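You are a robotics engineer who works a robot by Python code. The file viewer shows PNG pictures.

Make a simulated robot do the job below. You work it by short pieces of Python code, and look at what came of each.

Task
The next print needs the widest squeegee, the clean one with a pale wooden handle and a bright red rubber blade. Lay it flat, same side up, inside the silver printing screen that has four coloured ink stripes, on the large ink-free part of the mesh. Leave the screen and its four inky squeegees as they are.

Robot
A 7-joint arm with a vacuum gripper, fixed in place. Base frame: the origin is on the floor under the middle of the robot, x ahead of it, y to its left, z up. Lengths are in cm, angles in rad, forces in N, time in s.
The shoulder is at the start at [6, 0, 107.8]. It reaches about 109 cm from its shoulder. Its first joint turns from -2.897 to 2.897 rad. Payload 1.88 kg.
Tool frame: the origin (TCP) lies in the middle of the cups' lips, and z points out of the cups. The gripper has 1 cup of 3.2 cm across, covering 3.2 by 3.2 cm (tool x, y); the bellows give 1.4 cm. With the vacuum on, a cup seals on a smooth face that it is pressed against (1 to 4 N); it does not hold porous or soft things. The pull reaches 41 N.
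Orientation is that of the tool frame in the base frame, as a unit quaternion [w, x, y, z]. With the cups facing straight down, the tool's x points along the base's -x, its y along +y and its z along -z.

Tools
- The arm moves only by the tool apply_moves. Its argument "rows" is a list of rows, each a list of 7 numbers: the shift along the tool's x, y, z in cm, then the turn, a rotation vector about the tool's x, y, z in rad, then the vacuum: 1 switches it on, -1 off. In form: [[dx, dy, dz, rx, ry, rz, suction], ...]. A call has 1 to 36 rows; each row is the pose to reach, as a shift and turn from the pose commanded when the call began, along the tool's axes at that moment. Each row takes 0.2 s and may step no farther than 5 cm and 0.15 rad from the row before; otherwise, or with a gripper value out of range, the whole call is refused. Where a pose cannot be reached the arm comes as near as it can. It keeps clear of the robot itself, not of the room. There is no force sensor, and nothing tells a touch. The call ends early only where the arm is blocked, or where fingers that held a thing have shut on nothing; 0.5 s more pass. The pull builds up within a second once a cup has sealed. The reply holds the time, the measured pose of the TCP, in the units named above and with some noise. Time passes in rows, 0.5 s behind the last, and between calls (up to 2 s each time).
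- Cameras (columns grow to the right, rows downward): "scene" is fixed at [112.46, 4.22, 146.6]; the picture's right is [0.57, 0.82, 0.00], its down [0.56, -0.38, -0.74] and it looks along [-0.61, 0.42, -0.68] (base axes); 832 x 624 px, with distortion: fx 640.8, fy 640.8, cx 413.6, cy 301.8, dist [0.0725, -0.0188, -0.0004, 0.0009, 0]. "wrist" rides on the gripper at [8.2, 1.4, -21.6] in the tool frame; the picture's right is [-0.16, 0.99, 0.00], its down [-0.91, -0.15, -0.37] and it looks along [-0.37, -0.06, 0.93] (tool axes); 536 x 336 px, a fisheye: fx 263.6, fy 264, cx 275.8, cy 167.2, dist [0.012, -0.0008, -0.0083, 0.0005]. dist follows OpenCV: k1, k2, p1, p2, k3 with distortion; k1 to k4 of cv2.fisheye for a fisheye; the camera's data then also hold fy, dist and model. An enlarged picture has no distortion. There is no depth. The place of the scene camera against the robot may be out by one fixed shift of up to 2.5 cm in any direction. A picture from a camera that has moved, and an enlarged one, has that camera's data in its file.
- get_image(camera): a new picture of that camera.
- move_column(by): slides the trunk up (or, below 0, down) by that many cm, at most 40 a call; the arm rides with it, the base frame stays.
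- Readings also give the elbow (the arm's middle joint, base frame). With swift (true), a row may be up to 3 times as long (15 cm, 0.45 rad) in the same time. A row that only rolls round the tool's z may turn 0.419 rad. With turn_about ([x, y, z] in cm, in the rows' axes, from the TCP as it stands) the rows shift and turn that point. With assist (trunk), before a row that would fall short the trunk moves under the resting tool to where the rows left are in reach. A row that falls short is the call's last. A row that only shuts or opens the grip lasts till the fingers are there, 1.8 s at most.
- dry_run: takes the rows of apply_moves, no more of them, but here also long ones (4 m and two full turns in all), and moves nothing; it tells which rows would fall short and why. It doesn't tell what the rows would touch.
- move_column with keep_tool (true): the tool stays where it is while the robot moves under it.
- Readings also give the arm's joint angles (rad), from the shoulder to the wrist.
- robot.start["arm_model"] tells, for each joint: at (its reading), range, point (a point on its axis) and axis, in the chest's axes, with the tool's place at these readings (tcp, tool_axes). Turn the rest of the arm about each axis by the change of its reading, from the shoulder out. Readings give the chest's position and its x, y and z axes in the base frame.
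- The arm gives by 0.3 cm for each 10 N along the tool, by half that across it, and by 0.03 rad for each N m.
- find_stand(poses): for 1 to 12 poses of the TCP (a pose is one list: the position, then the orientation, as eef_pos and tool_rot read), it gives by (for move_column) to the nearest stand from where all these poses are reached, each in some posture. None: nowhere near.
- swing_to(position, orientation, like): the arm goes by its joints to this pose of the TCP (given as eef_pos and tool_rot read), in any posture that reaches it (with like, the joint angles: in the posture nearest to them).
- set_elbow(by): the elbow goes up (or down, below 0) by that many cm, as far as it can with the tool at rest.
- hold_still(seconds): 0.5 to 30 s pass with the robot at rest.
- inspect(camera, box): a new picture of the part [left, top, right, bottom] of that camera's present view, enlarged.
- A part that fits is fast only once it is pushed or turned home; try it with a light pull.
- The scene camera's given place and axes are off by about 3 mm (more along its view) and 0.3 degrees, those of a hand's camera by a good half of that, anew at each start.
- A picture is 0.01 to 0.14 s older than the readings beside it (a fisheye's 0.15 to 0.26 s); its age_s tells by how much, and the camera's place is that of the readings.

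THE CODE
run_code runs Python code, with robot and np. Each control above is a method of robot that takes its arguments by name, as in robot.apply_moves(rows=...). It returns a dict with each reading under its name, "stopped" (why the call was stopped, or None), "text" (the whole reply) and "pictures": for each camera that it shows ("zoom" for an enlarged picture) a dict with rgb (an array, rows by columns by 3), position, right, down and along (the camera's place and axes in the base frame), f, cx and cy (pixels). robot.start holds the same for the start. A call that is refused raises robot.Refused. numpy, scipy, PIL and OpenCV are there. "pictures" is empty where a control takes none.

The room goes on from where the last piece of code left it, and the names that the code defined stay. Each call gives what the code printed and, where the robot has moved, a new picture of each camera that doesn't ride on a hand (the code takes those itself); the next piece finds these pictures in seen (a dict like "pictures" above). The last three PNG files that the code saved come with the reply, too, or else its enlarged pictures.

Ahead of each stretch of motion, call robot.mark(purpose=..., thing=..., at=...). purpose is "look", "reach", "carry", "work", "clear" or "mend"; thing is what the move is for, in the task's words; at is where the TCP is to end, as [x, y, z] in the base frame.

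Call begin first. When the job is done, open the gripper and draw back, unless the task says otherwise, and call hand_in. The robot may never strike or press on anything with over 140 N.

Request:
begin()

```text
The code runs in /workdir/runs/start0.
clock: 0.0
eef_pos: [15.61, 45.34, 107.02]
tool_rot: [0.0, 0.0, 1.0, -0.001]
joint angles: [-1.361, -0.058, 0.36, 1.574, -0.438, 1.504, 0.923]
elbow: [7.67, 8.39, 145.39]
trunk travel left (down, up): [-52.1, 6.9]
chest position: [0.06, 0.1, 107.7]
chest axes: [[1.0, 0.0004, 0.0003], [-0.0004, 1.0, -0.001], [-0.0003, 0.001, 1.0]]
at 0 s; pictures: scene
```

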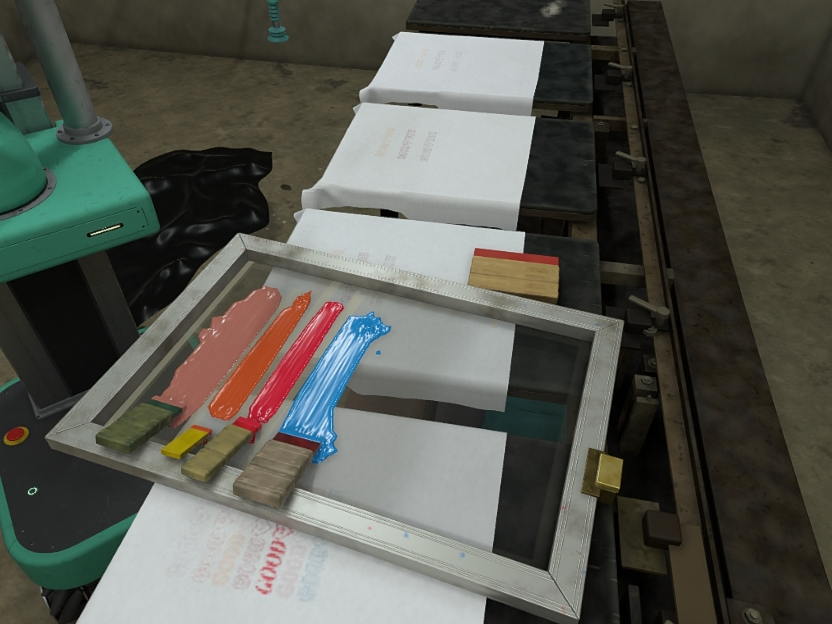

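```python
from PIL import Image
print(robot.start.keys())
print(robot.start['arm_model'])
sc=robot.start['pictures']['scene']
print({k:v for k,v in sc.items() if k!='rgb'})
w=robot.get_image(camera='wrist')
print(w['text'])
wp=w['pictures']['wrist']
print({k:v for k,v in wp.items() if k!='rgb'})
Image.fromarray(wp['rgb']).resize((1072,672),Image.LANCZOS).save('w0.png')
z=robot.inspect(camera='scene',box=[440,220,600,340])
z0=z['pictures']['zoom']
print({k:v for k,v in z0.items() if k!='rgb'}, z0['rgb'].shape)
Image.fromarray(z0['rgb']).save('z0.png')
Image.fromarray(sc['rgb']).resize((1664,1248),Image.LANCZOS).save('s0.png')
```

```text
dict_keys(['stopped', 'text', 'clock', 'eef_pos', 'tool_rot', 'joint angles', 'elbow', 'trunk travel left (down, up)', 'chest position', 'chest axes', 'pictures', 'arm_model'])
{'at': [-1.36223, -0.05794, 0.35884, 1.57394, -0.43808, 1.50535, 0.92363], 'range': [[-2.86234, 2.86234], [-1.46608, 2.05949], [-0.45379, 1.65806], [0.03491, 2.56563], [-2.86234, 2.86234], [-2.86234, 2.86234], [-3.00197, 3.00197]], 'point': [[6.02, -0.09, -17.24], [6.03, -0.11, 0.06], [5.8, -1.25, 19.85], [7.8, 8.17, 37.62], [10.46, 20.75, 37.74], [15.6, 45.04, 29.99], [15.6, 45.04, 22.99]], 'axis': [[-0.0003, 0.001, -1.0], [-0.9783, 0.2071, 0.0005], [-0.9783, 0.2071, 0.0005], [-0.9783, 0.2071, 0.0005], [0.1975, 0.9338, -0.2983], [-0.6912, 0.5223, -0.4995], [-0.0002, 0.001, -1.0]], 'slides': [False, False, False, False, False, False, False], 'tcp': [15.59, 45.07, -0.61], 'tool_axes': [[-1.0, -0.0004, 0.0002], [-0.0004, 1.0, 0.001], [-0.0002, 0.001, -1.0]]}
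{'position': array([112.46,   4.22, 146.6 ]), 'right': array([0.5687, 0.8225, 0.    ]), 'down': array([ 0.5557, -0.3843, -0.7373]), 'along': array([-0.6064,  0.4193, -0.6756]), 'f': 640.8, 'cx': 413.6, 'cy': 301.8, 'fy': 640.8, 'dist': array([ 0.0725, -0.0188, -0.0004,  0.0009,  0.    ]), 'model': 'radial', 'age_s': 0.061}
taken
{'position': array([  7.14,  46.61, 128.65]), 'right': array([ 1.657e-01,  9.862e-01, -9.000e-04]), 'down': array([ 0.9147, -0.1533,  0.3739]), 'along': array([ 0.3687, -0.0628, -0.9274]), 'f': 263.6, 'cx': 275.8, 'cy': 167.2, 'fy': 264.0, 'dist': array([ 0.012 , -0.0008, -0.0083,  0.0005]), 'model': 'fisheye', 'age_s': 0.19}
{'position': array([112.46,   4.22, 146.6 ]), 'right': array([0.5687, 0.8225, 0.    ]), 'down': array([ 0.5557, -0.3843, -0.7373]), 'along': array([-0.6064,  0.4193, -0.6756]), 'f': 3354.3, 'cx': -137.5, 'cy': 427.3, 'age_s': 0.061} (627, 832, 3)
at 0 s; pictures: w0.png, z0.png, s0.png
```

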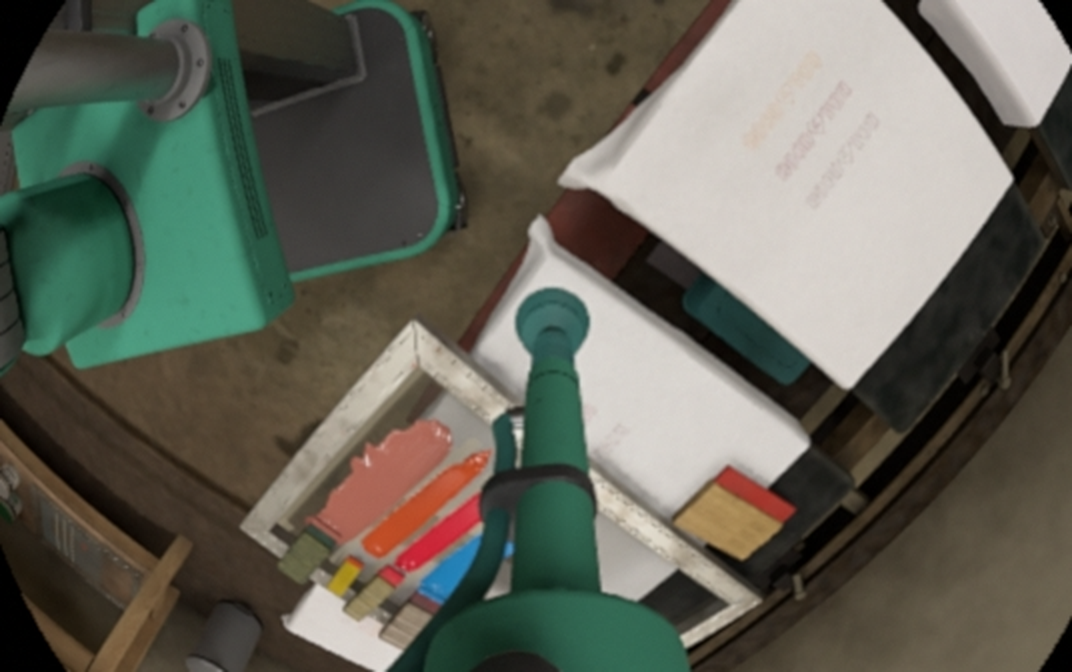

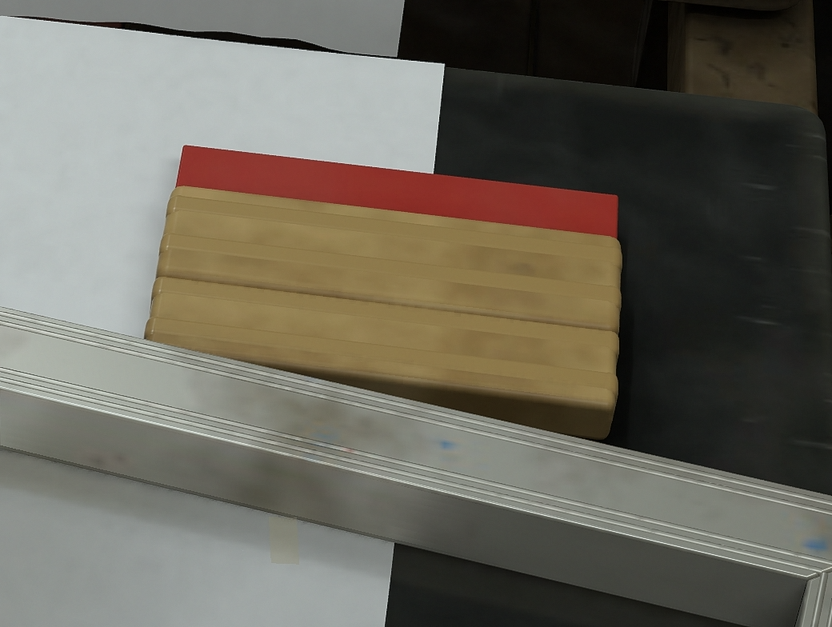

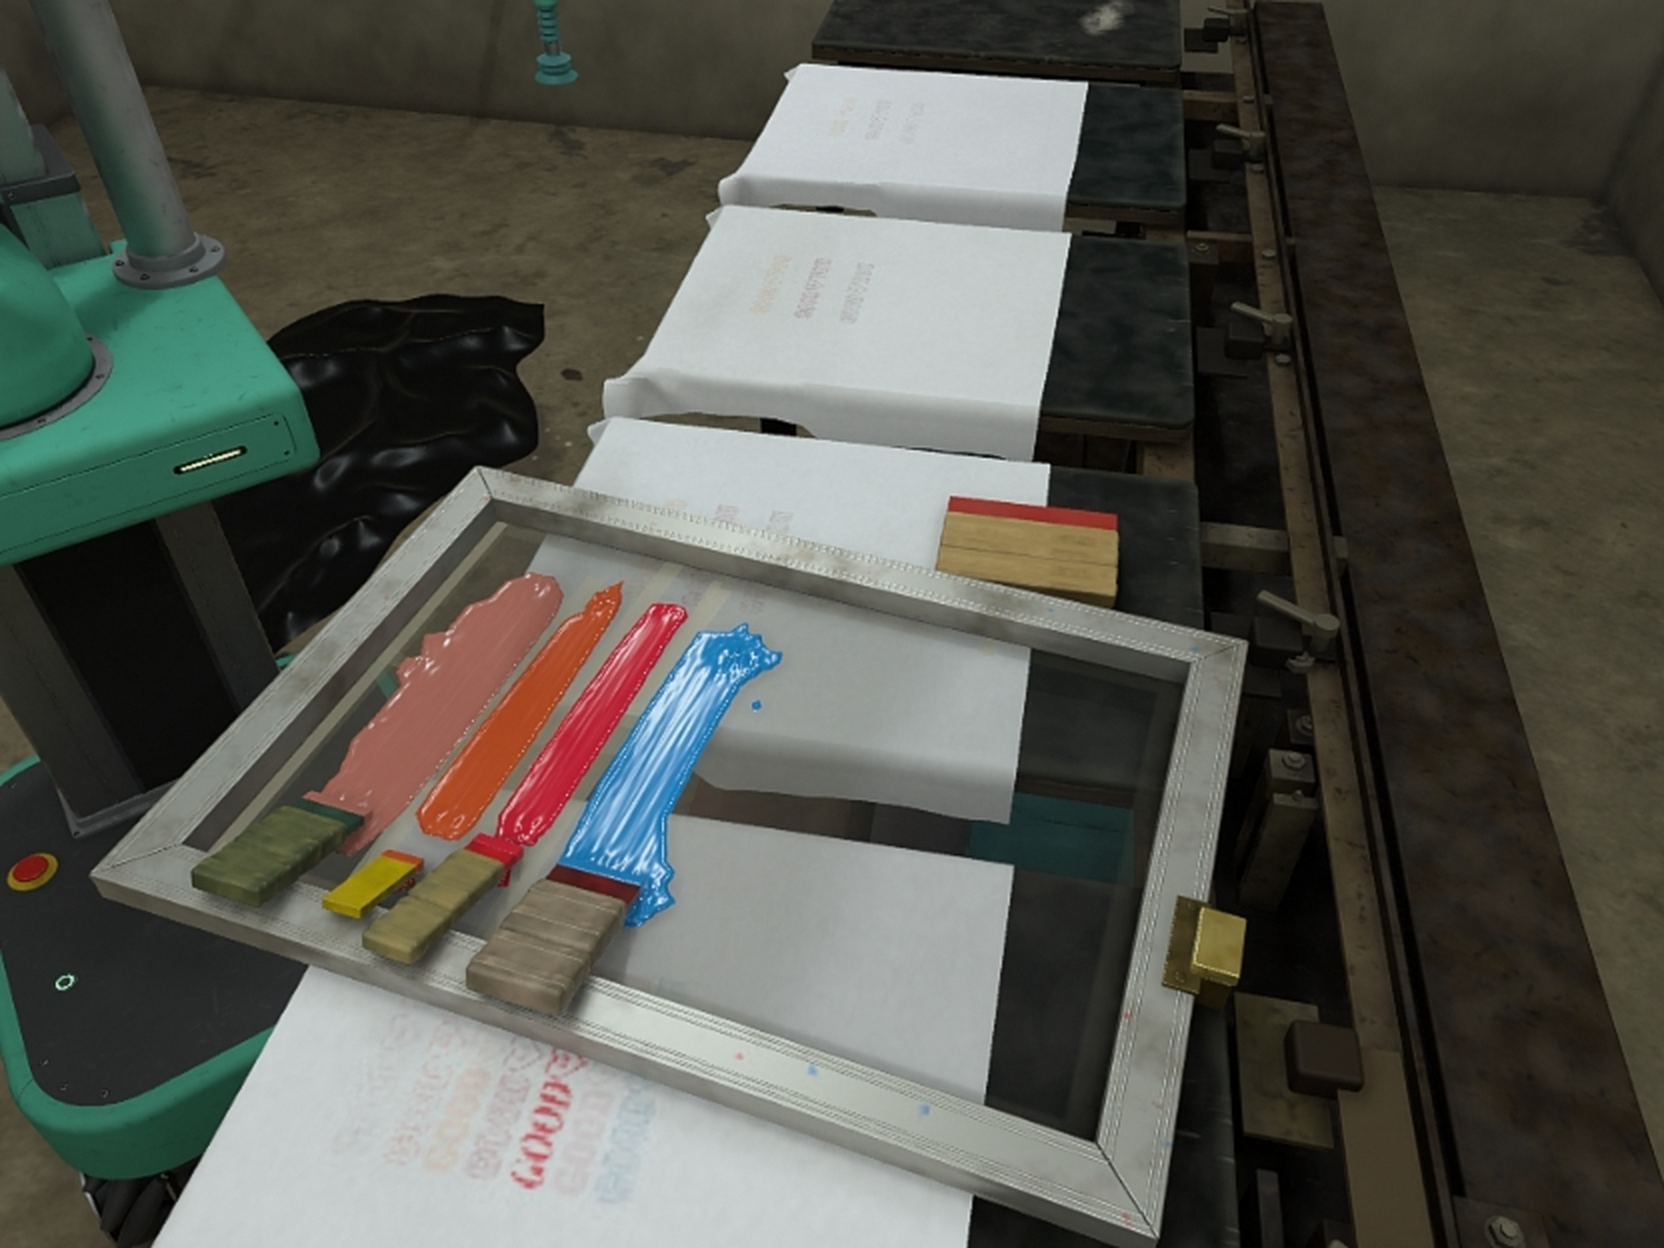

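```python
import cv2
from scipy.spatial.transform import Rotation as Rot
def camR(c): return np.array([c['right'],c['down'],c['along']]).T
def Kof(c): return np.array([[c['f'],0,c['cx']],[0,c.get('fy',c['f']),c['cy']],[0,0,1.]])
def ray(c,uv):
    p=np.array(uv,float).reshape(1,1,2)
    m=c.get('model')
    if m=='fisheye': n=cv2.fisheye.undistortPoints(p,Kof(c),np.array(c['dist']))[0,0]
    elif m=='radial': n=cv2.undistortPoints(p,Kof(c),np.array(c['dist']))[0,0]
    else: n=np.array([(uv[0]-c['cx'])/c['f'],(uv[1]-c['cy'])/c.get('fy',c['f'])])
    d=camR(c)@np.array([n[0],n[1],1.]); return d/np.linalg.norm(d)
def proj(c,P,shift=0):
    q=camR(c).T@(np.array(P,float)-c['position']-shift)
    m=c.get('model')
    if m=='fisheye': return cv2.fisheye.projectPoints(q.reshape(1,1,3),np.zeros(3),np.zeros(3),Kof(c),np.array(c['dist']))[0][0,0]
    if m=='radial': return cv2.projectPoints(q.reshape(1,1,3),np.zeros(3),np.zeros(3),Kof(c),np.array(c['dist']))[0][0,0]
    return np.array([c['f']*q[0]/q[2]+c['cx'],c.get('fy',c['f'])*q[1]/q[2]+c['cy']])
def onz(c,uv,z,shift=0):
    d=ray(c,uv);o=c['position']+shift; return o+d*(z-o[2])/d[2]
def tri(obs):
    A=np.zeros((3,3));b=np.zeros(3)
    for o,d in obs:
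        M=np.eye(3)-np.outer(d,d);A+=M;b+=M@o
    P=np.linalg.solve(A,b)
    return P,[np.linalg.norm(np.cross(P-o,d)) for o,d in obs]
def zoom(cam,box,name):
    z=robot.inspect(camera=cam,box=box)['pictures']['zoom']
    Image.fromarray(z['rgb']).save(name); print(name,{k:v for k,v in z.items() if k!='rgb'}, z['rgb'].shape); return z
np.set_printoptions(precision=2,suppress=True)
zc=zoom('scene',[230,0,330,75],'zc.png')
zw=zoom('wrist',[320,210,430,320],'zw.png')
zw2=zoom('wrist',[110,150,260,300],'zw2.png')
print(proj(zc,robot.start['eef_pos']))
```

```text
zc.png {'position': array([112.46,   4.22, 146.6 ]), 'right': array([0.57, 0.82, 0.  ]), 'down': array([ 0.56, -0.38, -0.74]), 'along': array([-0.61,  0.42, -0.68]), 'f': 5395.5, 'cx': 1525.6, 'cy': 2505.7, 'age_s': 0.061} (627, 832, 3)
zw.png {'position': array([  7.14,  46.61, 128.65]), 'right': array([ 0.17,  0.99, -0.  ]), 'down': array([ 0.91, -0.15,  0.37]), 'along': array([ 0.37, -0.06, -0.93]), 'f': 910.4, 'cx': -155.6, 'cy': -149.3, 'age_s': 0.19} (536, 536, 3)
zw2.png {'position': array([  7.14,  46.61, 128.65]), 'right': array([ 0.17,  0.99, -0.  ]), 'down': array([ 0.91, -0.15,  0.37]), 'along': array([ 0.37, -0.06, -0.93]), 'f': 718.4, 'cx': 578.9, 'cy': 63.4, 'age_s': 0.19} (536, 536, 3)
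[408.94 381.39]
at 0 s; pictures: zc.png, zw.png, zw2.png
```

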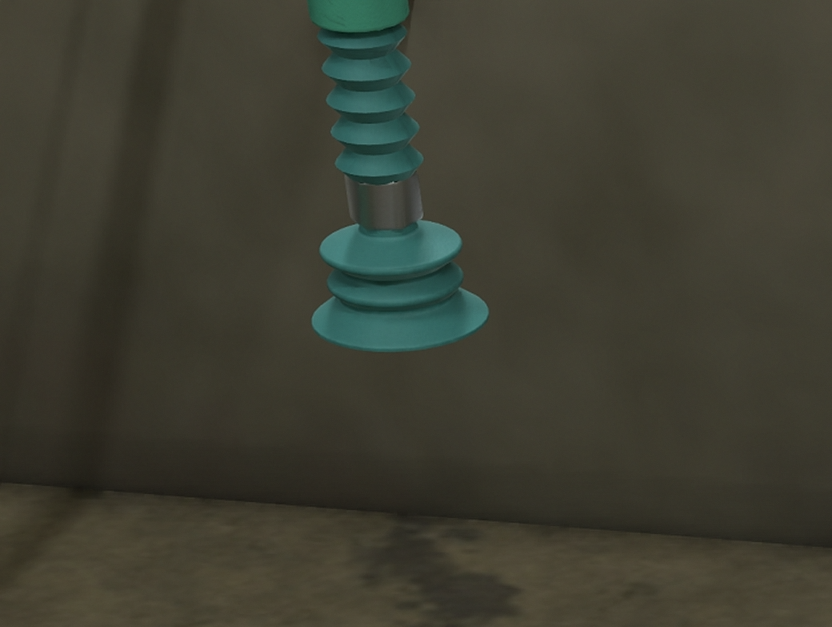

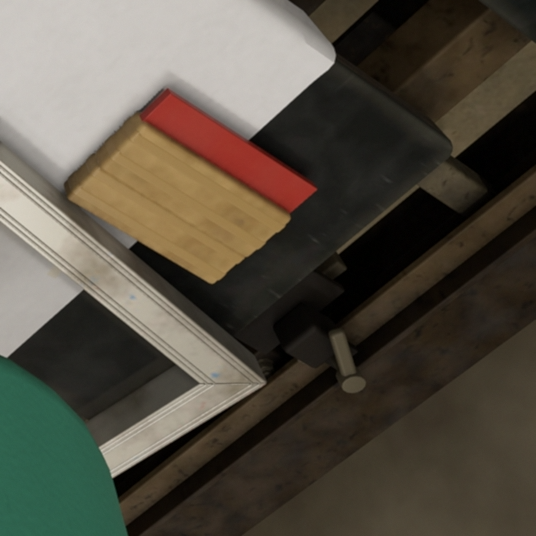

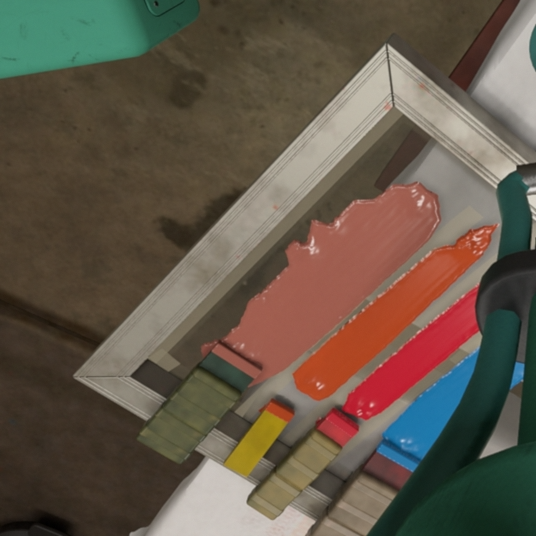

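```python
za=zoom('scene',[200,200,360,320],'za.png')
zb=zoom('scene',[500,220,680,355],'zb.png')
zd=zoom('scene',[30,380,190,500],'zd.png')
```

```text
za.png {'position': array([112.46,   4.22, 146.6 ]), 'right': array([0.57, 0.82, 0.  ]), 'down': array([ 0.56, -0.38, -0.74]), 'along': array([-0.61,  0.42, -0.68]), 'f': 3354.3, 'cx': 1111.3, 'cy': 531.7, 'age_s': 0.061} (627, 832, 3)
zb.png {'position': array([112.46,   4.22, 146.6 ]), 'right': array([0.57, 0.82, 0.  ]), 'down': array([ 0.56, -0.38, -0.74]), 'along': array([-0.61,  0.42, -0.68]), 'f': 2983.9, 'cx': -397.1, 'cy': 379.7, 'age_s': 0.061} (627, 832, 3)
zd.png {'position': array([112.46,   4.22, 146.6 ]), 'right': array([0.57, 0.82, 0.  ]), 'down': array([ 0.56, -0.38, -0.74]), 'along': array([-0.61,  0.42, -0.68]), 'f': 3377.4, 'cx': 1986.7, 'cy': -403.7, 'age_s': 0.061} (627, 832, 3)
at 0 s; pictures: za.png, zb.png, zd.png
```

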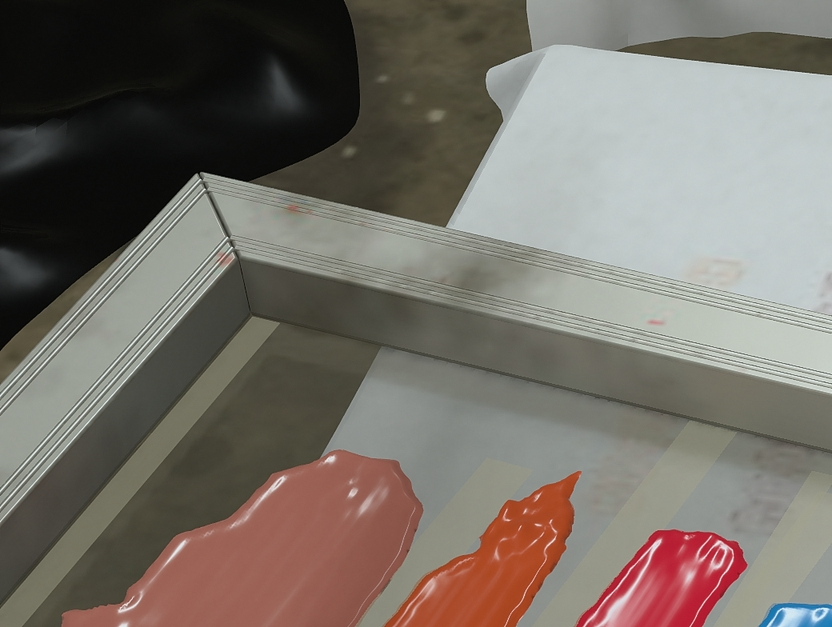

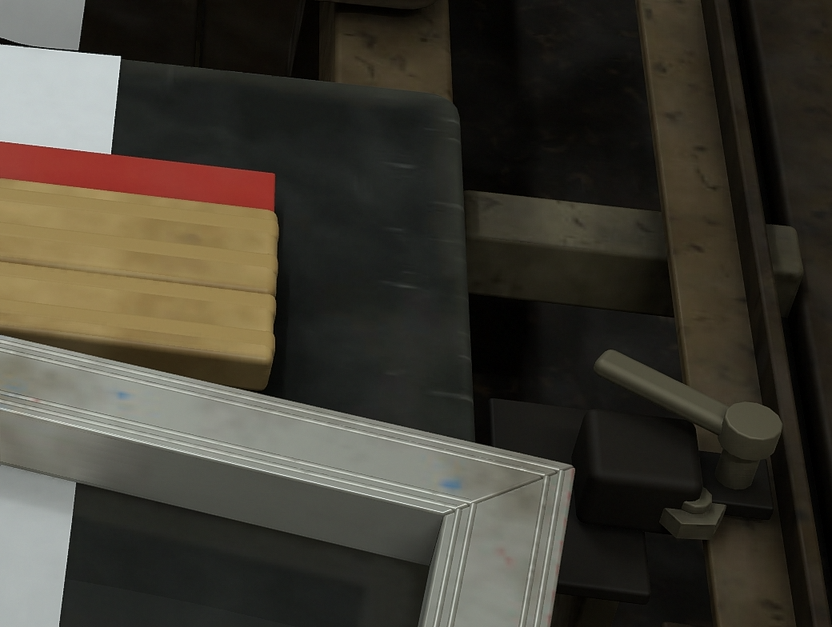

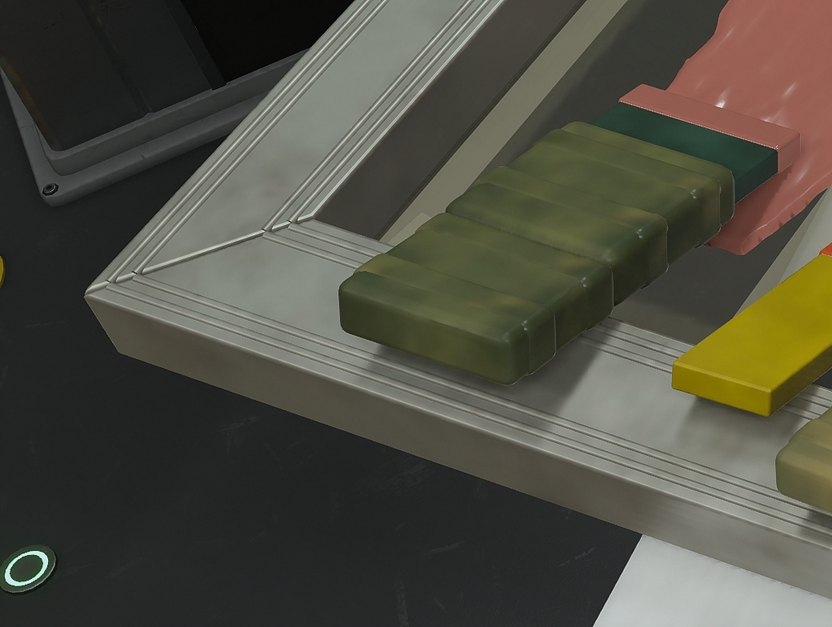

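```python
from scipy.optimize import least_squares
pairs={
'bladeL':((z0,(183.5,145.5)),(zw,(168,90))),
'bladeR':((z0,(618,196)),(zw,(318,189))),
'frBR_out':((zb,(573,466)),(zw,(265,382))),
'frBR_in':((zb,(444,514)),(zw,(199,383))),
'blue1':((zb,(451,485)),(zw,(216,375))),
'blue2':((zb,(123,395)),(zw,(132,296.5))),
'frBL_out':((za,(200,173)),(zw2,(387,44))),
'frBL_in':((za,(239,257)),(zw2,(393,106))),
'orange':((za,(580,471)),(zw2,(497,225))),
'frFL_out':((zd,(86,293)),(zw2,(75,377))),
'frFL_in':((zd,(313,219)),(zw2,(131,376))),
}
def res(s):
    r=[]
    for k,((a,ua),(b,ub)) in pairs.items():
        da=ray(a,ua);db=ray(b,ub);n=np.cross(da,db);n/=np.linalg.norm(n)
        r.append(n@(a['position']+s-b['position'])/0.15)
    d=ray(zc,(400.3,316.5))
    r+=list(np.cross(np.array(robot.start['eef_pos'])-zc['position']-s,d)/0.4)
    r+=list(s/1.5)
    return np.array(r)
f=least_squares(res,np.zeros(3));S=f.x;print(S,f.fun, np.sqrt(np.diag(np.linalg.inv(f.jac.T@f.jac))))
PT={}
for k,((a,ua),(b,ub)) in pairs.items():
    P,e=tri([(a['position']+S,ray(a,ua)),(b['position'],ray(b,ub))]);PT[k]=P;print(k,P,np.array(e))
```

```text
[ 0.03 -0.22 -1.19] [-0.83  0.85 -0.24 -0.06  0.93 -0.15 -0.15 -0.64 -0.85  0.77  0.51 -0.15
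  0.04  0.42  0.02 -0.15 -0.79] [1.11 0.45 0.21]
bladeL [47.42 61.58 78.69] [0.06 0.06]
bladeR [57.35 71.41 78.75] [0.06 0.06]
frBR_out [74.39 67.46 79.92] [0.02 0.02]
frBR_in [73.61 62.52 79.96] [0. 0.]
blue1 [72.84 63.71 80.  ] [0.07 0.07]
blue2 [63.93 57.97 80.  ] [0.01 0.01]
frBL_out [22.68 29.93 80.08] [0.01 0.01]
frBL_in [27.55 29.11 80.09] [0.05 0.05]
orange [40.54 34.07 77.99] [0.06 0.06]
frFL_out [48.54 -5.64 80.15] [0.06 0.06]
frFL_in [49.29 -0.73 80.1 ] [0.04 0.04]
at 0 s; pictures: none, as the robot has not moved
```

```python
ze=zoom('scene',[520,245,580,310],'ze.png')
zf=zoom('scene',[460,240,520,295],'zf.png')
zw3=zoom('wrist',[332,225,402,287],'zw3.png')
```

```text
ze.png {'position': array([112.46,   4.22, 146.6 ]), 'right': array([0.57, 0.82, 0.  ]), 'down': array([ 0.56, -0.38, -0.74]), 'along': array([-0.61,  0.42, -0.68]), 'f': 6201.0, 'cx': -898.2, 'cy': 548.0, 'age_s': 0.061} (627, 832, 3)
zf.png {'position': array([112.46,   4.22, 146.6 ]), 'right': array([0.57, 0.82, 0.  ]), 'down': array([ 0.56, -0.38, -0.74]), 'along': array([-0.61,  0.42, -0.68]), 'f': 7317.6, 'cx': -454.9, 'cy': 704.5, 'age_s': 0.061} (627, 832, 3)
zw3.png {'position': array([  7.14,  46.61, 128.65]), 'right': array([ 0.17,  0.99, -0.  ]), 'down': array([ 0.91, -0.15,  0.37]), 'along': array([ 0.37, -0.06, -0.93]), 'f': 1577.1, 'cx': -346.9, 'cy': -328.3, 'age_s': 0.19} (536, 536, 3)
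at 0 s; pictures: ze.png, zf.png, zw3.png
```

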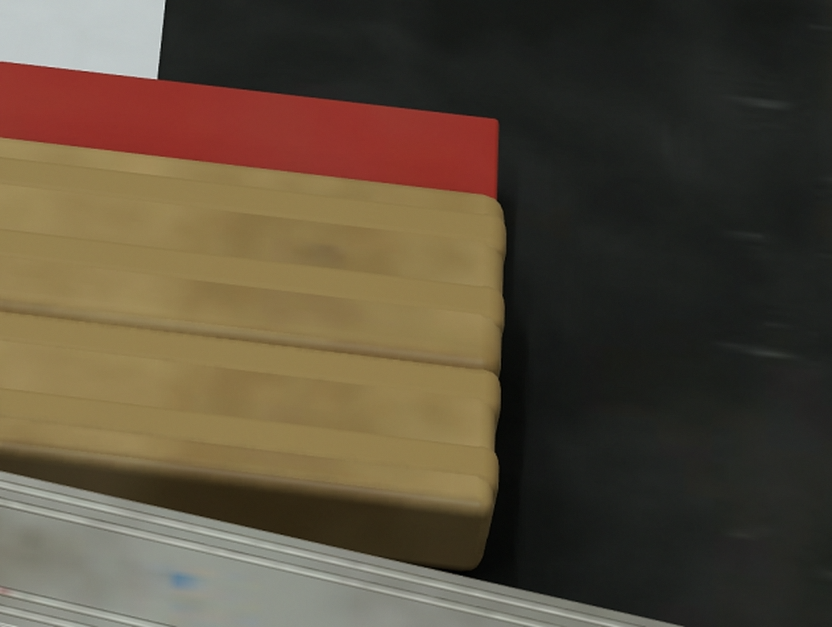

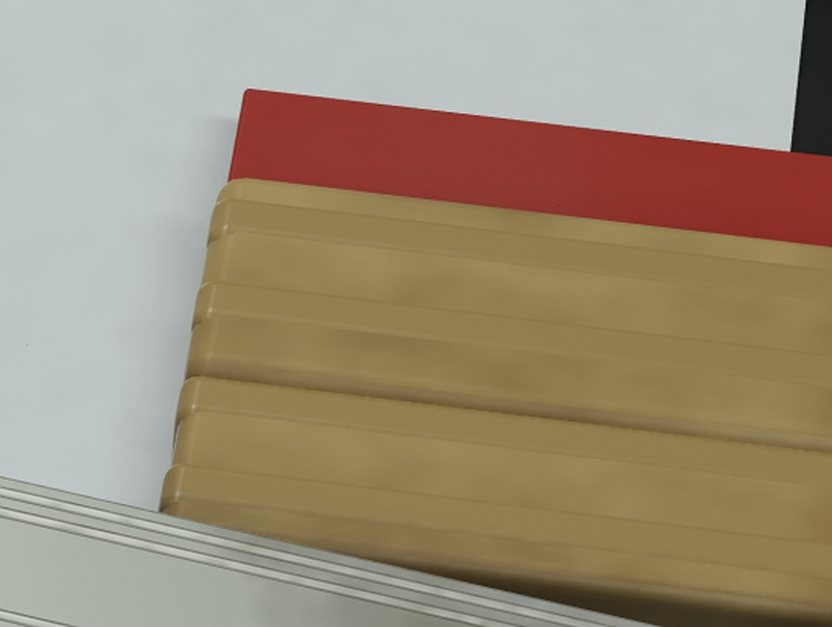

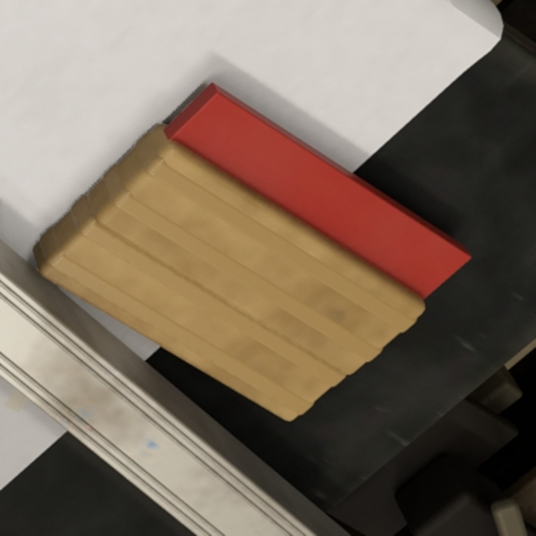

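```python
def T(a,ua,b,ub):
    P,e=tri([(a['position']+S,ray(a,ua)),(b['position'],ray(b,ub))]);return P,e[0]
print('knot',T(ze,(321,252),zw3,(337,316)))
print('bladeR',T(ze,(498,119.5),zw3,(471,257)))
print('bladeL',T(zf,(246,89),zw3,(215,87)))
print('handle near R',T(ze,(487,502),zw3,(293,420)))
print('seamR',T(ze,(492,372),zw3,(349,377)))
print('paper corner',T(z0,(444.5,64),zw,(335,57)))
for zt in (79.3,79.6):
  print(zt)
  for n,c,uv in [('hfR',ze,(494,197)),('seamR',ze,(490,371)),('nearR',ze,(487,505)),('hfL',zf,(235,178)),('seamL',zf,(197,376)),('knot',ze,(321,252))]:
    print(n,onz(c,uv,zt,S))
# vertical edges
def zof(c,uv,xy):
    d=ray(c,uv);o=c['position']+S
    t=(np.array(xy[:2])-o[:2])@d[:2]/(d[:2]@d[:2]);return o+t*d
print('inner bottom BL',zof(za,(250,316),PT['frBL_in']))
print('outer bottom FL',zof(zd,(119,352),PT['frFL_out']))
# orthophoto
def ortho(c,z,x0,x1,y0,y1,ppc,shift):
    xs=np.arange(x0,x1,1/ppc);ys=np.arange(y1,y0,-1/ppc)
    X,Y=np.meshgrid(xs,ys);P=np.stack([X,Y,np.full_like(X,z)],-1).reshape(-1,3)
    q=(P-c['position']-shift)@camR(c)
    m=c.get('model')
    if m=='fisheye': uv=cv2.fisheye.projectPoints(q.reshape(-1,1,3),np.zeros(3),np.zeros(3),Kof(c),np.array(c['dist']))[0]
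    else: uv=cv2.projectPoints(q.reshape(-1,1,3),np.zeros(3),np.zeros(3),Kof(c),np.array(c.get('dist',np.zeros(5))))[0]
    uv=uv.reshape(X.shape+(2,)).astype(np.float32)
    return cv2.remap(c['rgb'],uv[...,0],uv[...,1],cv2.INTER_CUBIC)
o=ortho(sc,77.4,15,110,-12,80,10,S)
for x in range(20,110,10): cv2.line(o,((x-15)*10,0),((x-15)*10,920),(255,255,0),1);cv2.putText(o,str(x),((x-15)*10+2,12),0,0.45,(255,255,0))
for y in range(-10,80,10): cv2.line(o,(0,(80-y)*10),(950,(80-y)*10),(255,255,0),1);cv2.putText(o,str(y),(2,(80-y)*10-2),0,0.45,(255,255,0))
Image.fromarray(o).save('o.png')
zg=zoom('scene',[290,270,640,600],'zg.png')
```

```text
knot (array([58.81, 65.77, 79.45]), np.float64(0.027101700874379648))
bladeR (array([57.34, 71.36, 78.75]), np.float64(0.017380836596863444))
bladeL (array([47.43, 61.6 , 78.72]), np.float64(0.04287549991867056))
handle near R (array([64.61, 64.06, 79.05]), np.float64(0.045333761831098635))
seamR (array([62.42, 66.29, 79.17]), np.float64(0.08115447272588534))
paper corner (array([47.6 , 72.99, 77.35]), np.float64(0.020311384012317486))
79.3
hfR [59.28 69.26 79.3 ]
seamR [62.5  66.05 79.3 ]
nearR [64.85 63.72 79.3 ]
hfL [49.54 59.7  79.3 ]
seamL [52.74 56.46 79.3 ]
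knot [58.7  65.87 79.3 ]
79.6
hfR [59.52 68.96 79.6 ]
seamR [62.73 65.77 79.6 ]
nearR [65.06 63.45 79.6 ]
hfL [49.83 59.44 79.6 ]
seamL [53.01 56.22 79.6 ]
knot [58.94 65.59 79.6 ]
inner bottom BL [27.54 29.09 77.7 ]
outer bottom FL [48.56 -5.76 77.94]
zg.png {'position': array([112.46,   4.22, 146.6 ]), 'right': array([0.57, 0.82, 0.  ]), 'down': array([ 0.56, -0.38, -0.74]), 'along': array([-0.61,  0.42, -0.68]), 'f': 1233.7, 'cx': 318.8, 'cy': 61.1, 'age_s': 0.061} (627, 832, 3)
at 0 s; pictures: o.png, zg.png
```

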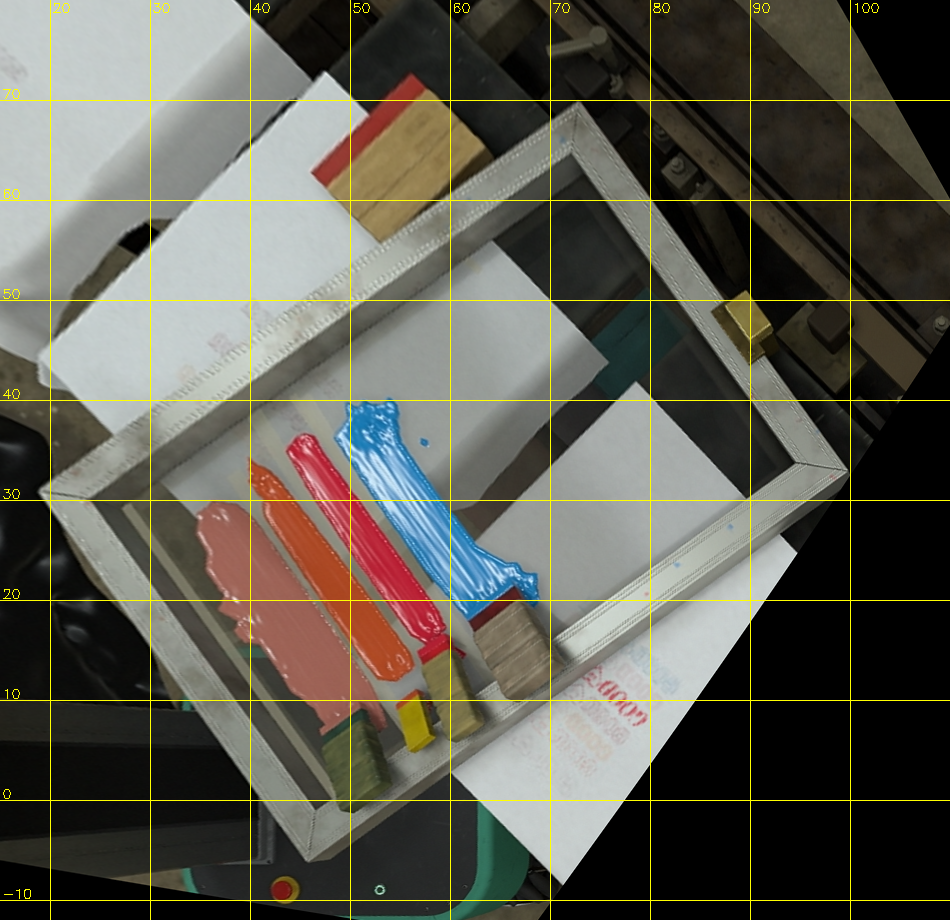

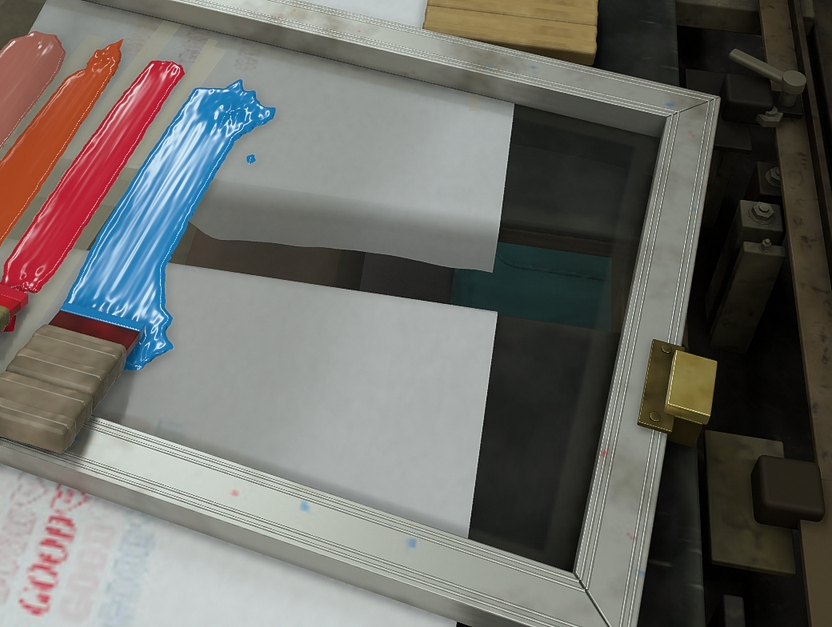

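```python
def q2R(q): return Rot.from_quat([q[1],q[2],q[3],q[0]])
cmdP=np.array(robot.start['eef_pos'],float); cmdR=q2R(robot.start['tool_rot'])
Rdown=q2R([0,0,1,0])
def mkrows(Ps,Rs,g):
    rows=[]
    for i,(P,R) in enumerate(zip(Ps,Rs)):
        gi=g[i] if hasattr(g,'__len__') else g
        rows.append([float(v) for v in list(cmdR.inv().apply(np.array(P)-cmdP))+list((cmdR.inv()*R).as_rotvec())]+[gi])
    return rows
def ease(n): 
    t=np.arange(1,n+1)/n; return 0.5-0.5*np.cos(np.pi*t)
def bez(ctrl,n):
    from math import comb
    ctrl=np.array(ctrl,float);k=len(ctrl)-1
    t=np.linspace(0,1,1000)[:,None]
    C=sum(comb(k,i)*t**i*(1-t)**(k-i)*ctrl[i] for i in range(k+1))
    L=np.r_[0,np.cumsum(np.linalg.norm(np.diff(C,axis=0),axis=1))]
    s=ease(n)
    return np.stack([np.interp(s*L[-1],L,C[:,j]) for j in range(3)],1),s
def slerp(R0,R1,s):
    rv=(R0.inv()*R1).as_rotvec();return [R0*Rot.from_rotvec(rv*x) for x in s]
def go(Ps,Rs,g):
    global cmdP,cmdR
    r=robot.apply_moves(rows=mkrows(Ps,Rs,g));print(r['text'],'| stopped:',r['stopped'])
    if r['stopped'] is None: cmdP=np.array(Ps[-1],float);cmdR=Rs[-1]
    return r
G=np.array([56.2,62.65,79.5])
pre=G+[0,0,7]
Ps,s=bez([cmdP,cmdP+[22,9.4,0],pre+[0,0,12],pre],18);Rs=slerp(cmdR,Rdown,s)
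print(np.linalg.norm(np.diff(np.vstack([cmdP,Ps]),axis=0),axis=1))
extra=[G,G+[0,0,8],[72,41,88],[72,41,79.5],[72,41,97]]
print(robot.dry_run(rows=mkrows(list(Ps)+extra,Rs+[Rdown]*5,-1))['text'])
```

```text
[0.4  1.19 1.94 2.63 3.24 3.76 4.16 4.43 4.57 4.57 4.43 4.15 3.75 3.24
 2.63 1.94 1.19 0.4 ]
would fall short: row 13, 14, 15, 16, 17, 18, 19, 20, 21, 23 (row 13: the arm is stretched; short by 0.7 cm and 0.0 rad; no clear posture reaches the last pose from here; it does with the tool turned by [0.192, -0.192, 0.0] rad about the base axes; with assist the robot looks for a place from which the rows are in reach)
at 0 s; pictures: scene
```

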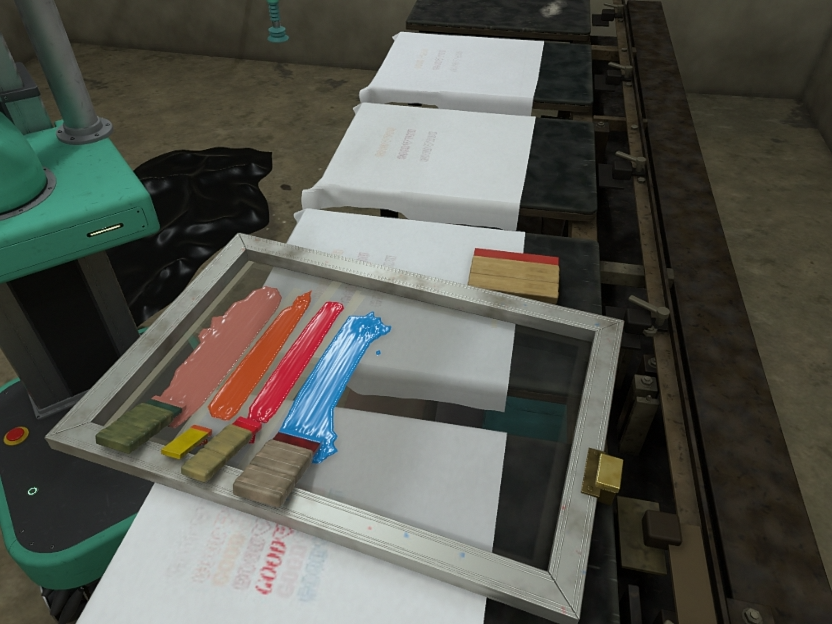

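```python
am=robot.start['arm_model']
def fk(q):
    R=np.eye(3);t=np.zeros(3);pts=[]
    for i in range(7):
        p=np.array(am['point'][i]);a=np.array(am['axis'][i]);a=a/np.linalg.norm(a)
        pts.append(R@p+t)
        Ri=Rot.from_rotvec(a*(q[i]-am['at'][i])).as_matrix()
        t=R@(p-Ri@p)+t;R=R@Ri
    return R@np.array(am['tcp'])+t,R@np.array(am['tool_axes']).T,np.array(pts)
best=[]
for q3 in np.linspace(-0.45,0.5,20):
  for q4 in np.linspace(0.035,0.5,10):
    q=list(am['at']);q[2]=q3;q[3]=q4;p=fk(q)[2];best.append((np.linalg.norm(p[5]-p[1]),q3,q4))
print(sorted(best)[-3:])
def R2q(R): x,y,z,w=R.as_quat();return [float(w),float(x),float(y),float(z)]
def lean(P,a,yaw=0):
    d=np.array([P[0]-6,P[1],0]);d/=np.linalg.norm(d);ax=np.cross(d,[0,0,1])
    return Rot.from_rotvec(ax*a)*Rot.from_rotvec([0,0,yaw])*Rdown
print(lean(G,0.1).apply([0,0,1]))
uW=np.array([np.cos(np.radians(44.6)),np.sin(np.radians(44.6)),0])
for off in (0,1,2,3,4,5):
  for a in (0,0.04,0.08,0.12,0.16,0.2):
    P=G-uW*off
    r=robot.find_stand(poses=[[float(v) for v in P+[0,0,dz]]+R2q(lean(P,a)) for dz in (-0.7,5)])
    print(off,a,round(np.hypot(P[0]-6,P[1]),1),r['text'])
```

```text
[(np.float64(78.46873333480163), np.float64(-0.25), np.float64(0.345)), (np.float64(78.47299401636117), np.float64(-0.15000000000000002), np.float64(0.29333333333333333)), (np.float64(78.48566529561843), np.float64(-0.20000000000000004), np.float64(0.29333333333333333))]
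[ 0.06  0.08 -1.  ]
0 0 80.3 by: None
0 0.04 80.3 by: None
0 0.08 80.3 by: None
0 0.12 80.3 by: None
0 0.16 80.3 by: None
0 0.2 80.3 by: 0.0
1 0 79.3 by: None
1 0.04 79.3 by: None
1 0.08 79.3 by: None
1 0.12 79.3 by: None
1 0.16 79.3 by: None
1 0.2 79.3 by: 0.0
2 0 78.3 by: None
2 0.04 78.3 by: None
2 0.08 78.3 by: None
2 0.12 78.3 by: None
2 0.16 78.3 by: 0.0
2 0.2 78.3 by: 0.0
3 0 77.3 by: None
3 0.04 77.3 by: None
3 0.08 77.3 by: None
3 0.12 77.3 by: 0.0
3 0.16 77.3 by: 0.0
3 0.2 77.3 by: 0.0
4 0 76.3 by: None
4 0.04 76.3 by: None
4 0.08 76.3 by: 0.0
4 0.12 76.3 by: 0.0
4 0.16 76.3 by: 0.0
4 0.2 76.3 by: 0.0
5 0 75.3 by: None
5 0.04 75.3 by: 0.0
5 0.08 75.3 by: 0.0
5 0.12 75.3 by: 0.0
5 0.16 75.3 by: 0.0
5 0.2 75.3 by: 0.0
at 0 s; pictures: scene
```

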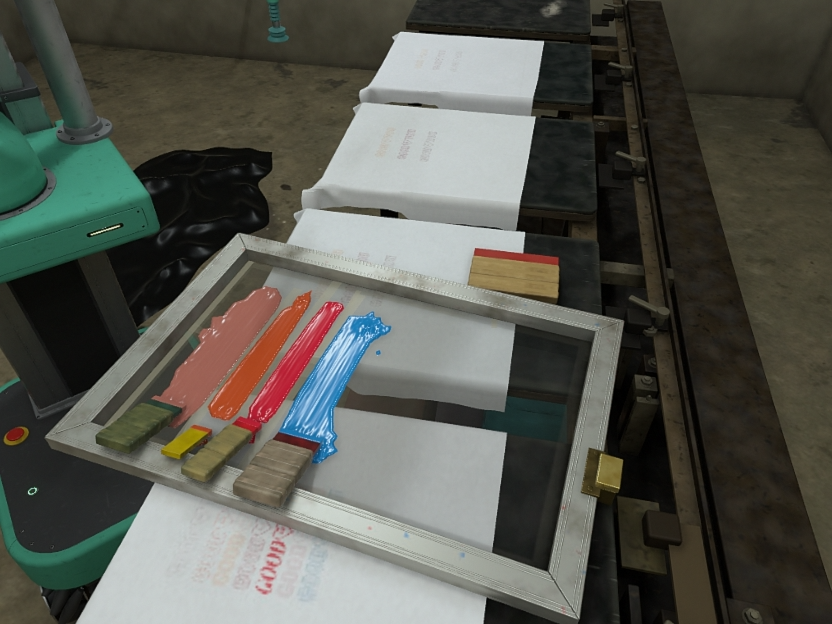

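```python
sh=np.array([6.05,0,107.8])
def wristd(P,R): return np.linalg.norm(np.array(P)-30.6*R.apply([0,0,1])-sh)
print([round(wristd(P,R),1) for P,R in zip(Ps,Rs)])
for off in (0,2,3,4,5):
  for a in (0,0.04,0.08,0.12,0.16):
    P=G-uW*off;R=lean(P,a)
    pre=P+[0,0,5]
    Ps,s=bez([cmdP,cmdP+[20,8,0],pre+[-2,-2,10],pre],18);Rs=slerp(cmdR,R,s)
    t=robot.dry_run(rows=mkrows(list(Ps)+[P+[0,0,2],P-[0,0,.7]],Rs+[R]*2,-1))['text']
    print(off,a,round(wristd(P,R),1),round(max(wristd(p,r) for p,r in zip(Ps,Rs)),1),t[:170])
```

```text
[np.float64(55.3), np.float64(55.9), np.float64(56.9), np.float64(58.3), np.float64(60.0), np.float64(62.1), np.float64(64.5), np.float64(67.1), np.float64(69.9), np.float64(72.6), np.float64(75.1), np.float64(77.3), np.float64(79.1), np.float64(80.2), np.float64(80.8), np.float64(80.9), np.float64(80.8), np.float64(80.8)]
0 0 80.3 80.6 would fall short: row 15, 16, 17, 18, 19, 20 (row 15: the arm is stretched; short by 1.9 cm and 0.0 rad; no clear posture reaches the last pose from here; it does with th
0 0.04 79.1 79.4 would fall short: row 16, 17, 18, 19 (row 16: the arm is stretched; short by 0.8 cm and 0.0 rad; no clear posture reaches the last pose from here; it does with the tool t
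0 0.08 77.8 78.1 every row is in reach
0 0.12 76.6 76.9 every row is in reach
0 0.16 75.4 75.7 every row is in reach
2 0 78.3 78.6 every row is in reach
2 0.04 77.1 77.4 every row is in reach
2 0.08 75.9 76.2 every row is in reach
2 0.12 74.6 74.9 every row is in reach
2 0.16 73.4 73.7 every row is in reach
3 0 77.3 77.6 every row is in reach
3 0.04 76.1 76.4 every row is in reach
3 0.08 74.9 75.2 every row is in reach
3 0.12 73.6 73.9 every row is in reach
3 0.16 72.4 72.7 every row is in reach
4 0 76.3 76.6 every row is in reach
4 0.04 75.1 75.4 every row is in reach
4 0.08 73.9 74.2 every row is in reach
4 0.12 72.6 73.0 every row is in reach
4 0.16 71.4 71.7 every row is in reach
5 0 75.3 75.6 every row is in reach
5 0.04 74.1 74.4 every row is in reach
5 0.08 72.9 73.2 every row is in reach
5 0.12 71.7 72.0 every row is in reach
5 0.16 70.4 70.7 every row is in reach
at 0 s; pictures: scene
```

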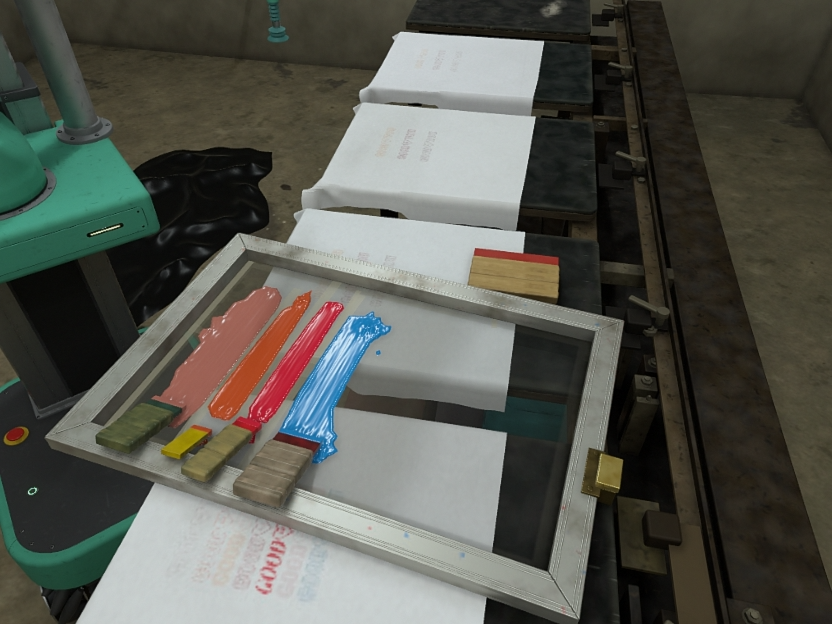

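```python
GP=G-uW*1.8; RG=lean(GP,0.07)
pre=GP+[0,0,4.5]
Ps,s=bez([cmdP,cmdP+[20,8,0],pre+[-2,-2,11],pre],17);Rs=slerp(cmdR,RG,s)
print(np.linalg.norm(np.diff(np.vstack([cmdP,Ps]),axis=0),axis=1).max())
robot.mark(purpose='reach',thing='the widest squeegee, the clean one with a pale wooden handle and a red blade',at=[float(v) for v in GP])
r=go(Ps,Rs,-1);print(pre,R2q(RG))
w1=robot.get_image(camera='wrist')['pictures']['wrist']
Image.fromarray(w1['rgb']).resize((1072,672),Image.LANCZOS).save('w1.png')
zw4=zoom('wrist',[185,60,375,250],'zw4.png')
zs4=zoom('scene',[440,200,600,320],'zs4.png')
```

```text
4.72578413224791
clock: 4.7
eef_pos: [54.81, 61.3, 84.05]
tool_rot: [0.02, -0.001, 0.999, 0.026]
joint angles: [-0.895, 1.14, 0.093, 0.55, -0.447, 1.538, 0.443]
elbow: [30.09, 29.9, 119.04]
joints allow a turn about the tool's z of: [2.618, -3.316]
trunk travel left (down, up): [-52.1, 6.9]
chest position: [-0.08, 0.18, 107.84]
chest axes: [[1.0, 0.0, -0.0007], [0.0, 1.0, -0.0016], [0.0007, 0.0016, 1.0]] | stopped: None
[54.92 61.39 84.  ] [0.021808027050080208, 0.0, 0.9993875625234886, 0.027366216938831407]
zw4.png {'position': array([ 45.91,  61.57, 105.35]), 'right': array([0.16, 0.98, 0.06]), 'down': array([ 0.9 , -0.17,  0.4 ]), 'along': array([ 0.4 , -0.01, -0.91]), 'f': 671.4, 'cx': 254.8, 'cy': 305.1, 'age_s': 0.194} (536, 536, 3)
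zs4.png {'position': array([112.46,   4.22, 146.6 ]), 'right': array([0.57, 0.82, 0.  ]), 'down': array([ 0.56, -0.38, -0.74]), 'along': array([-0.61,  0.42, -0.68]), 'f': 3354.3, 'cx': -137.5, 'cy': 531.7, 'age_s': 0.099} (627, 832, 3)
at 5 s; pictures: scene, w1.png, zw4.png, zs4.png
```

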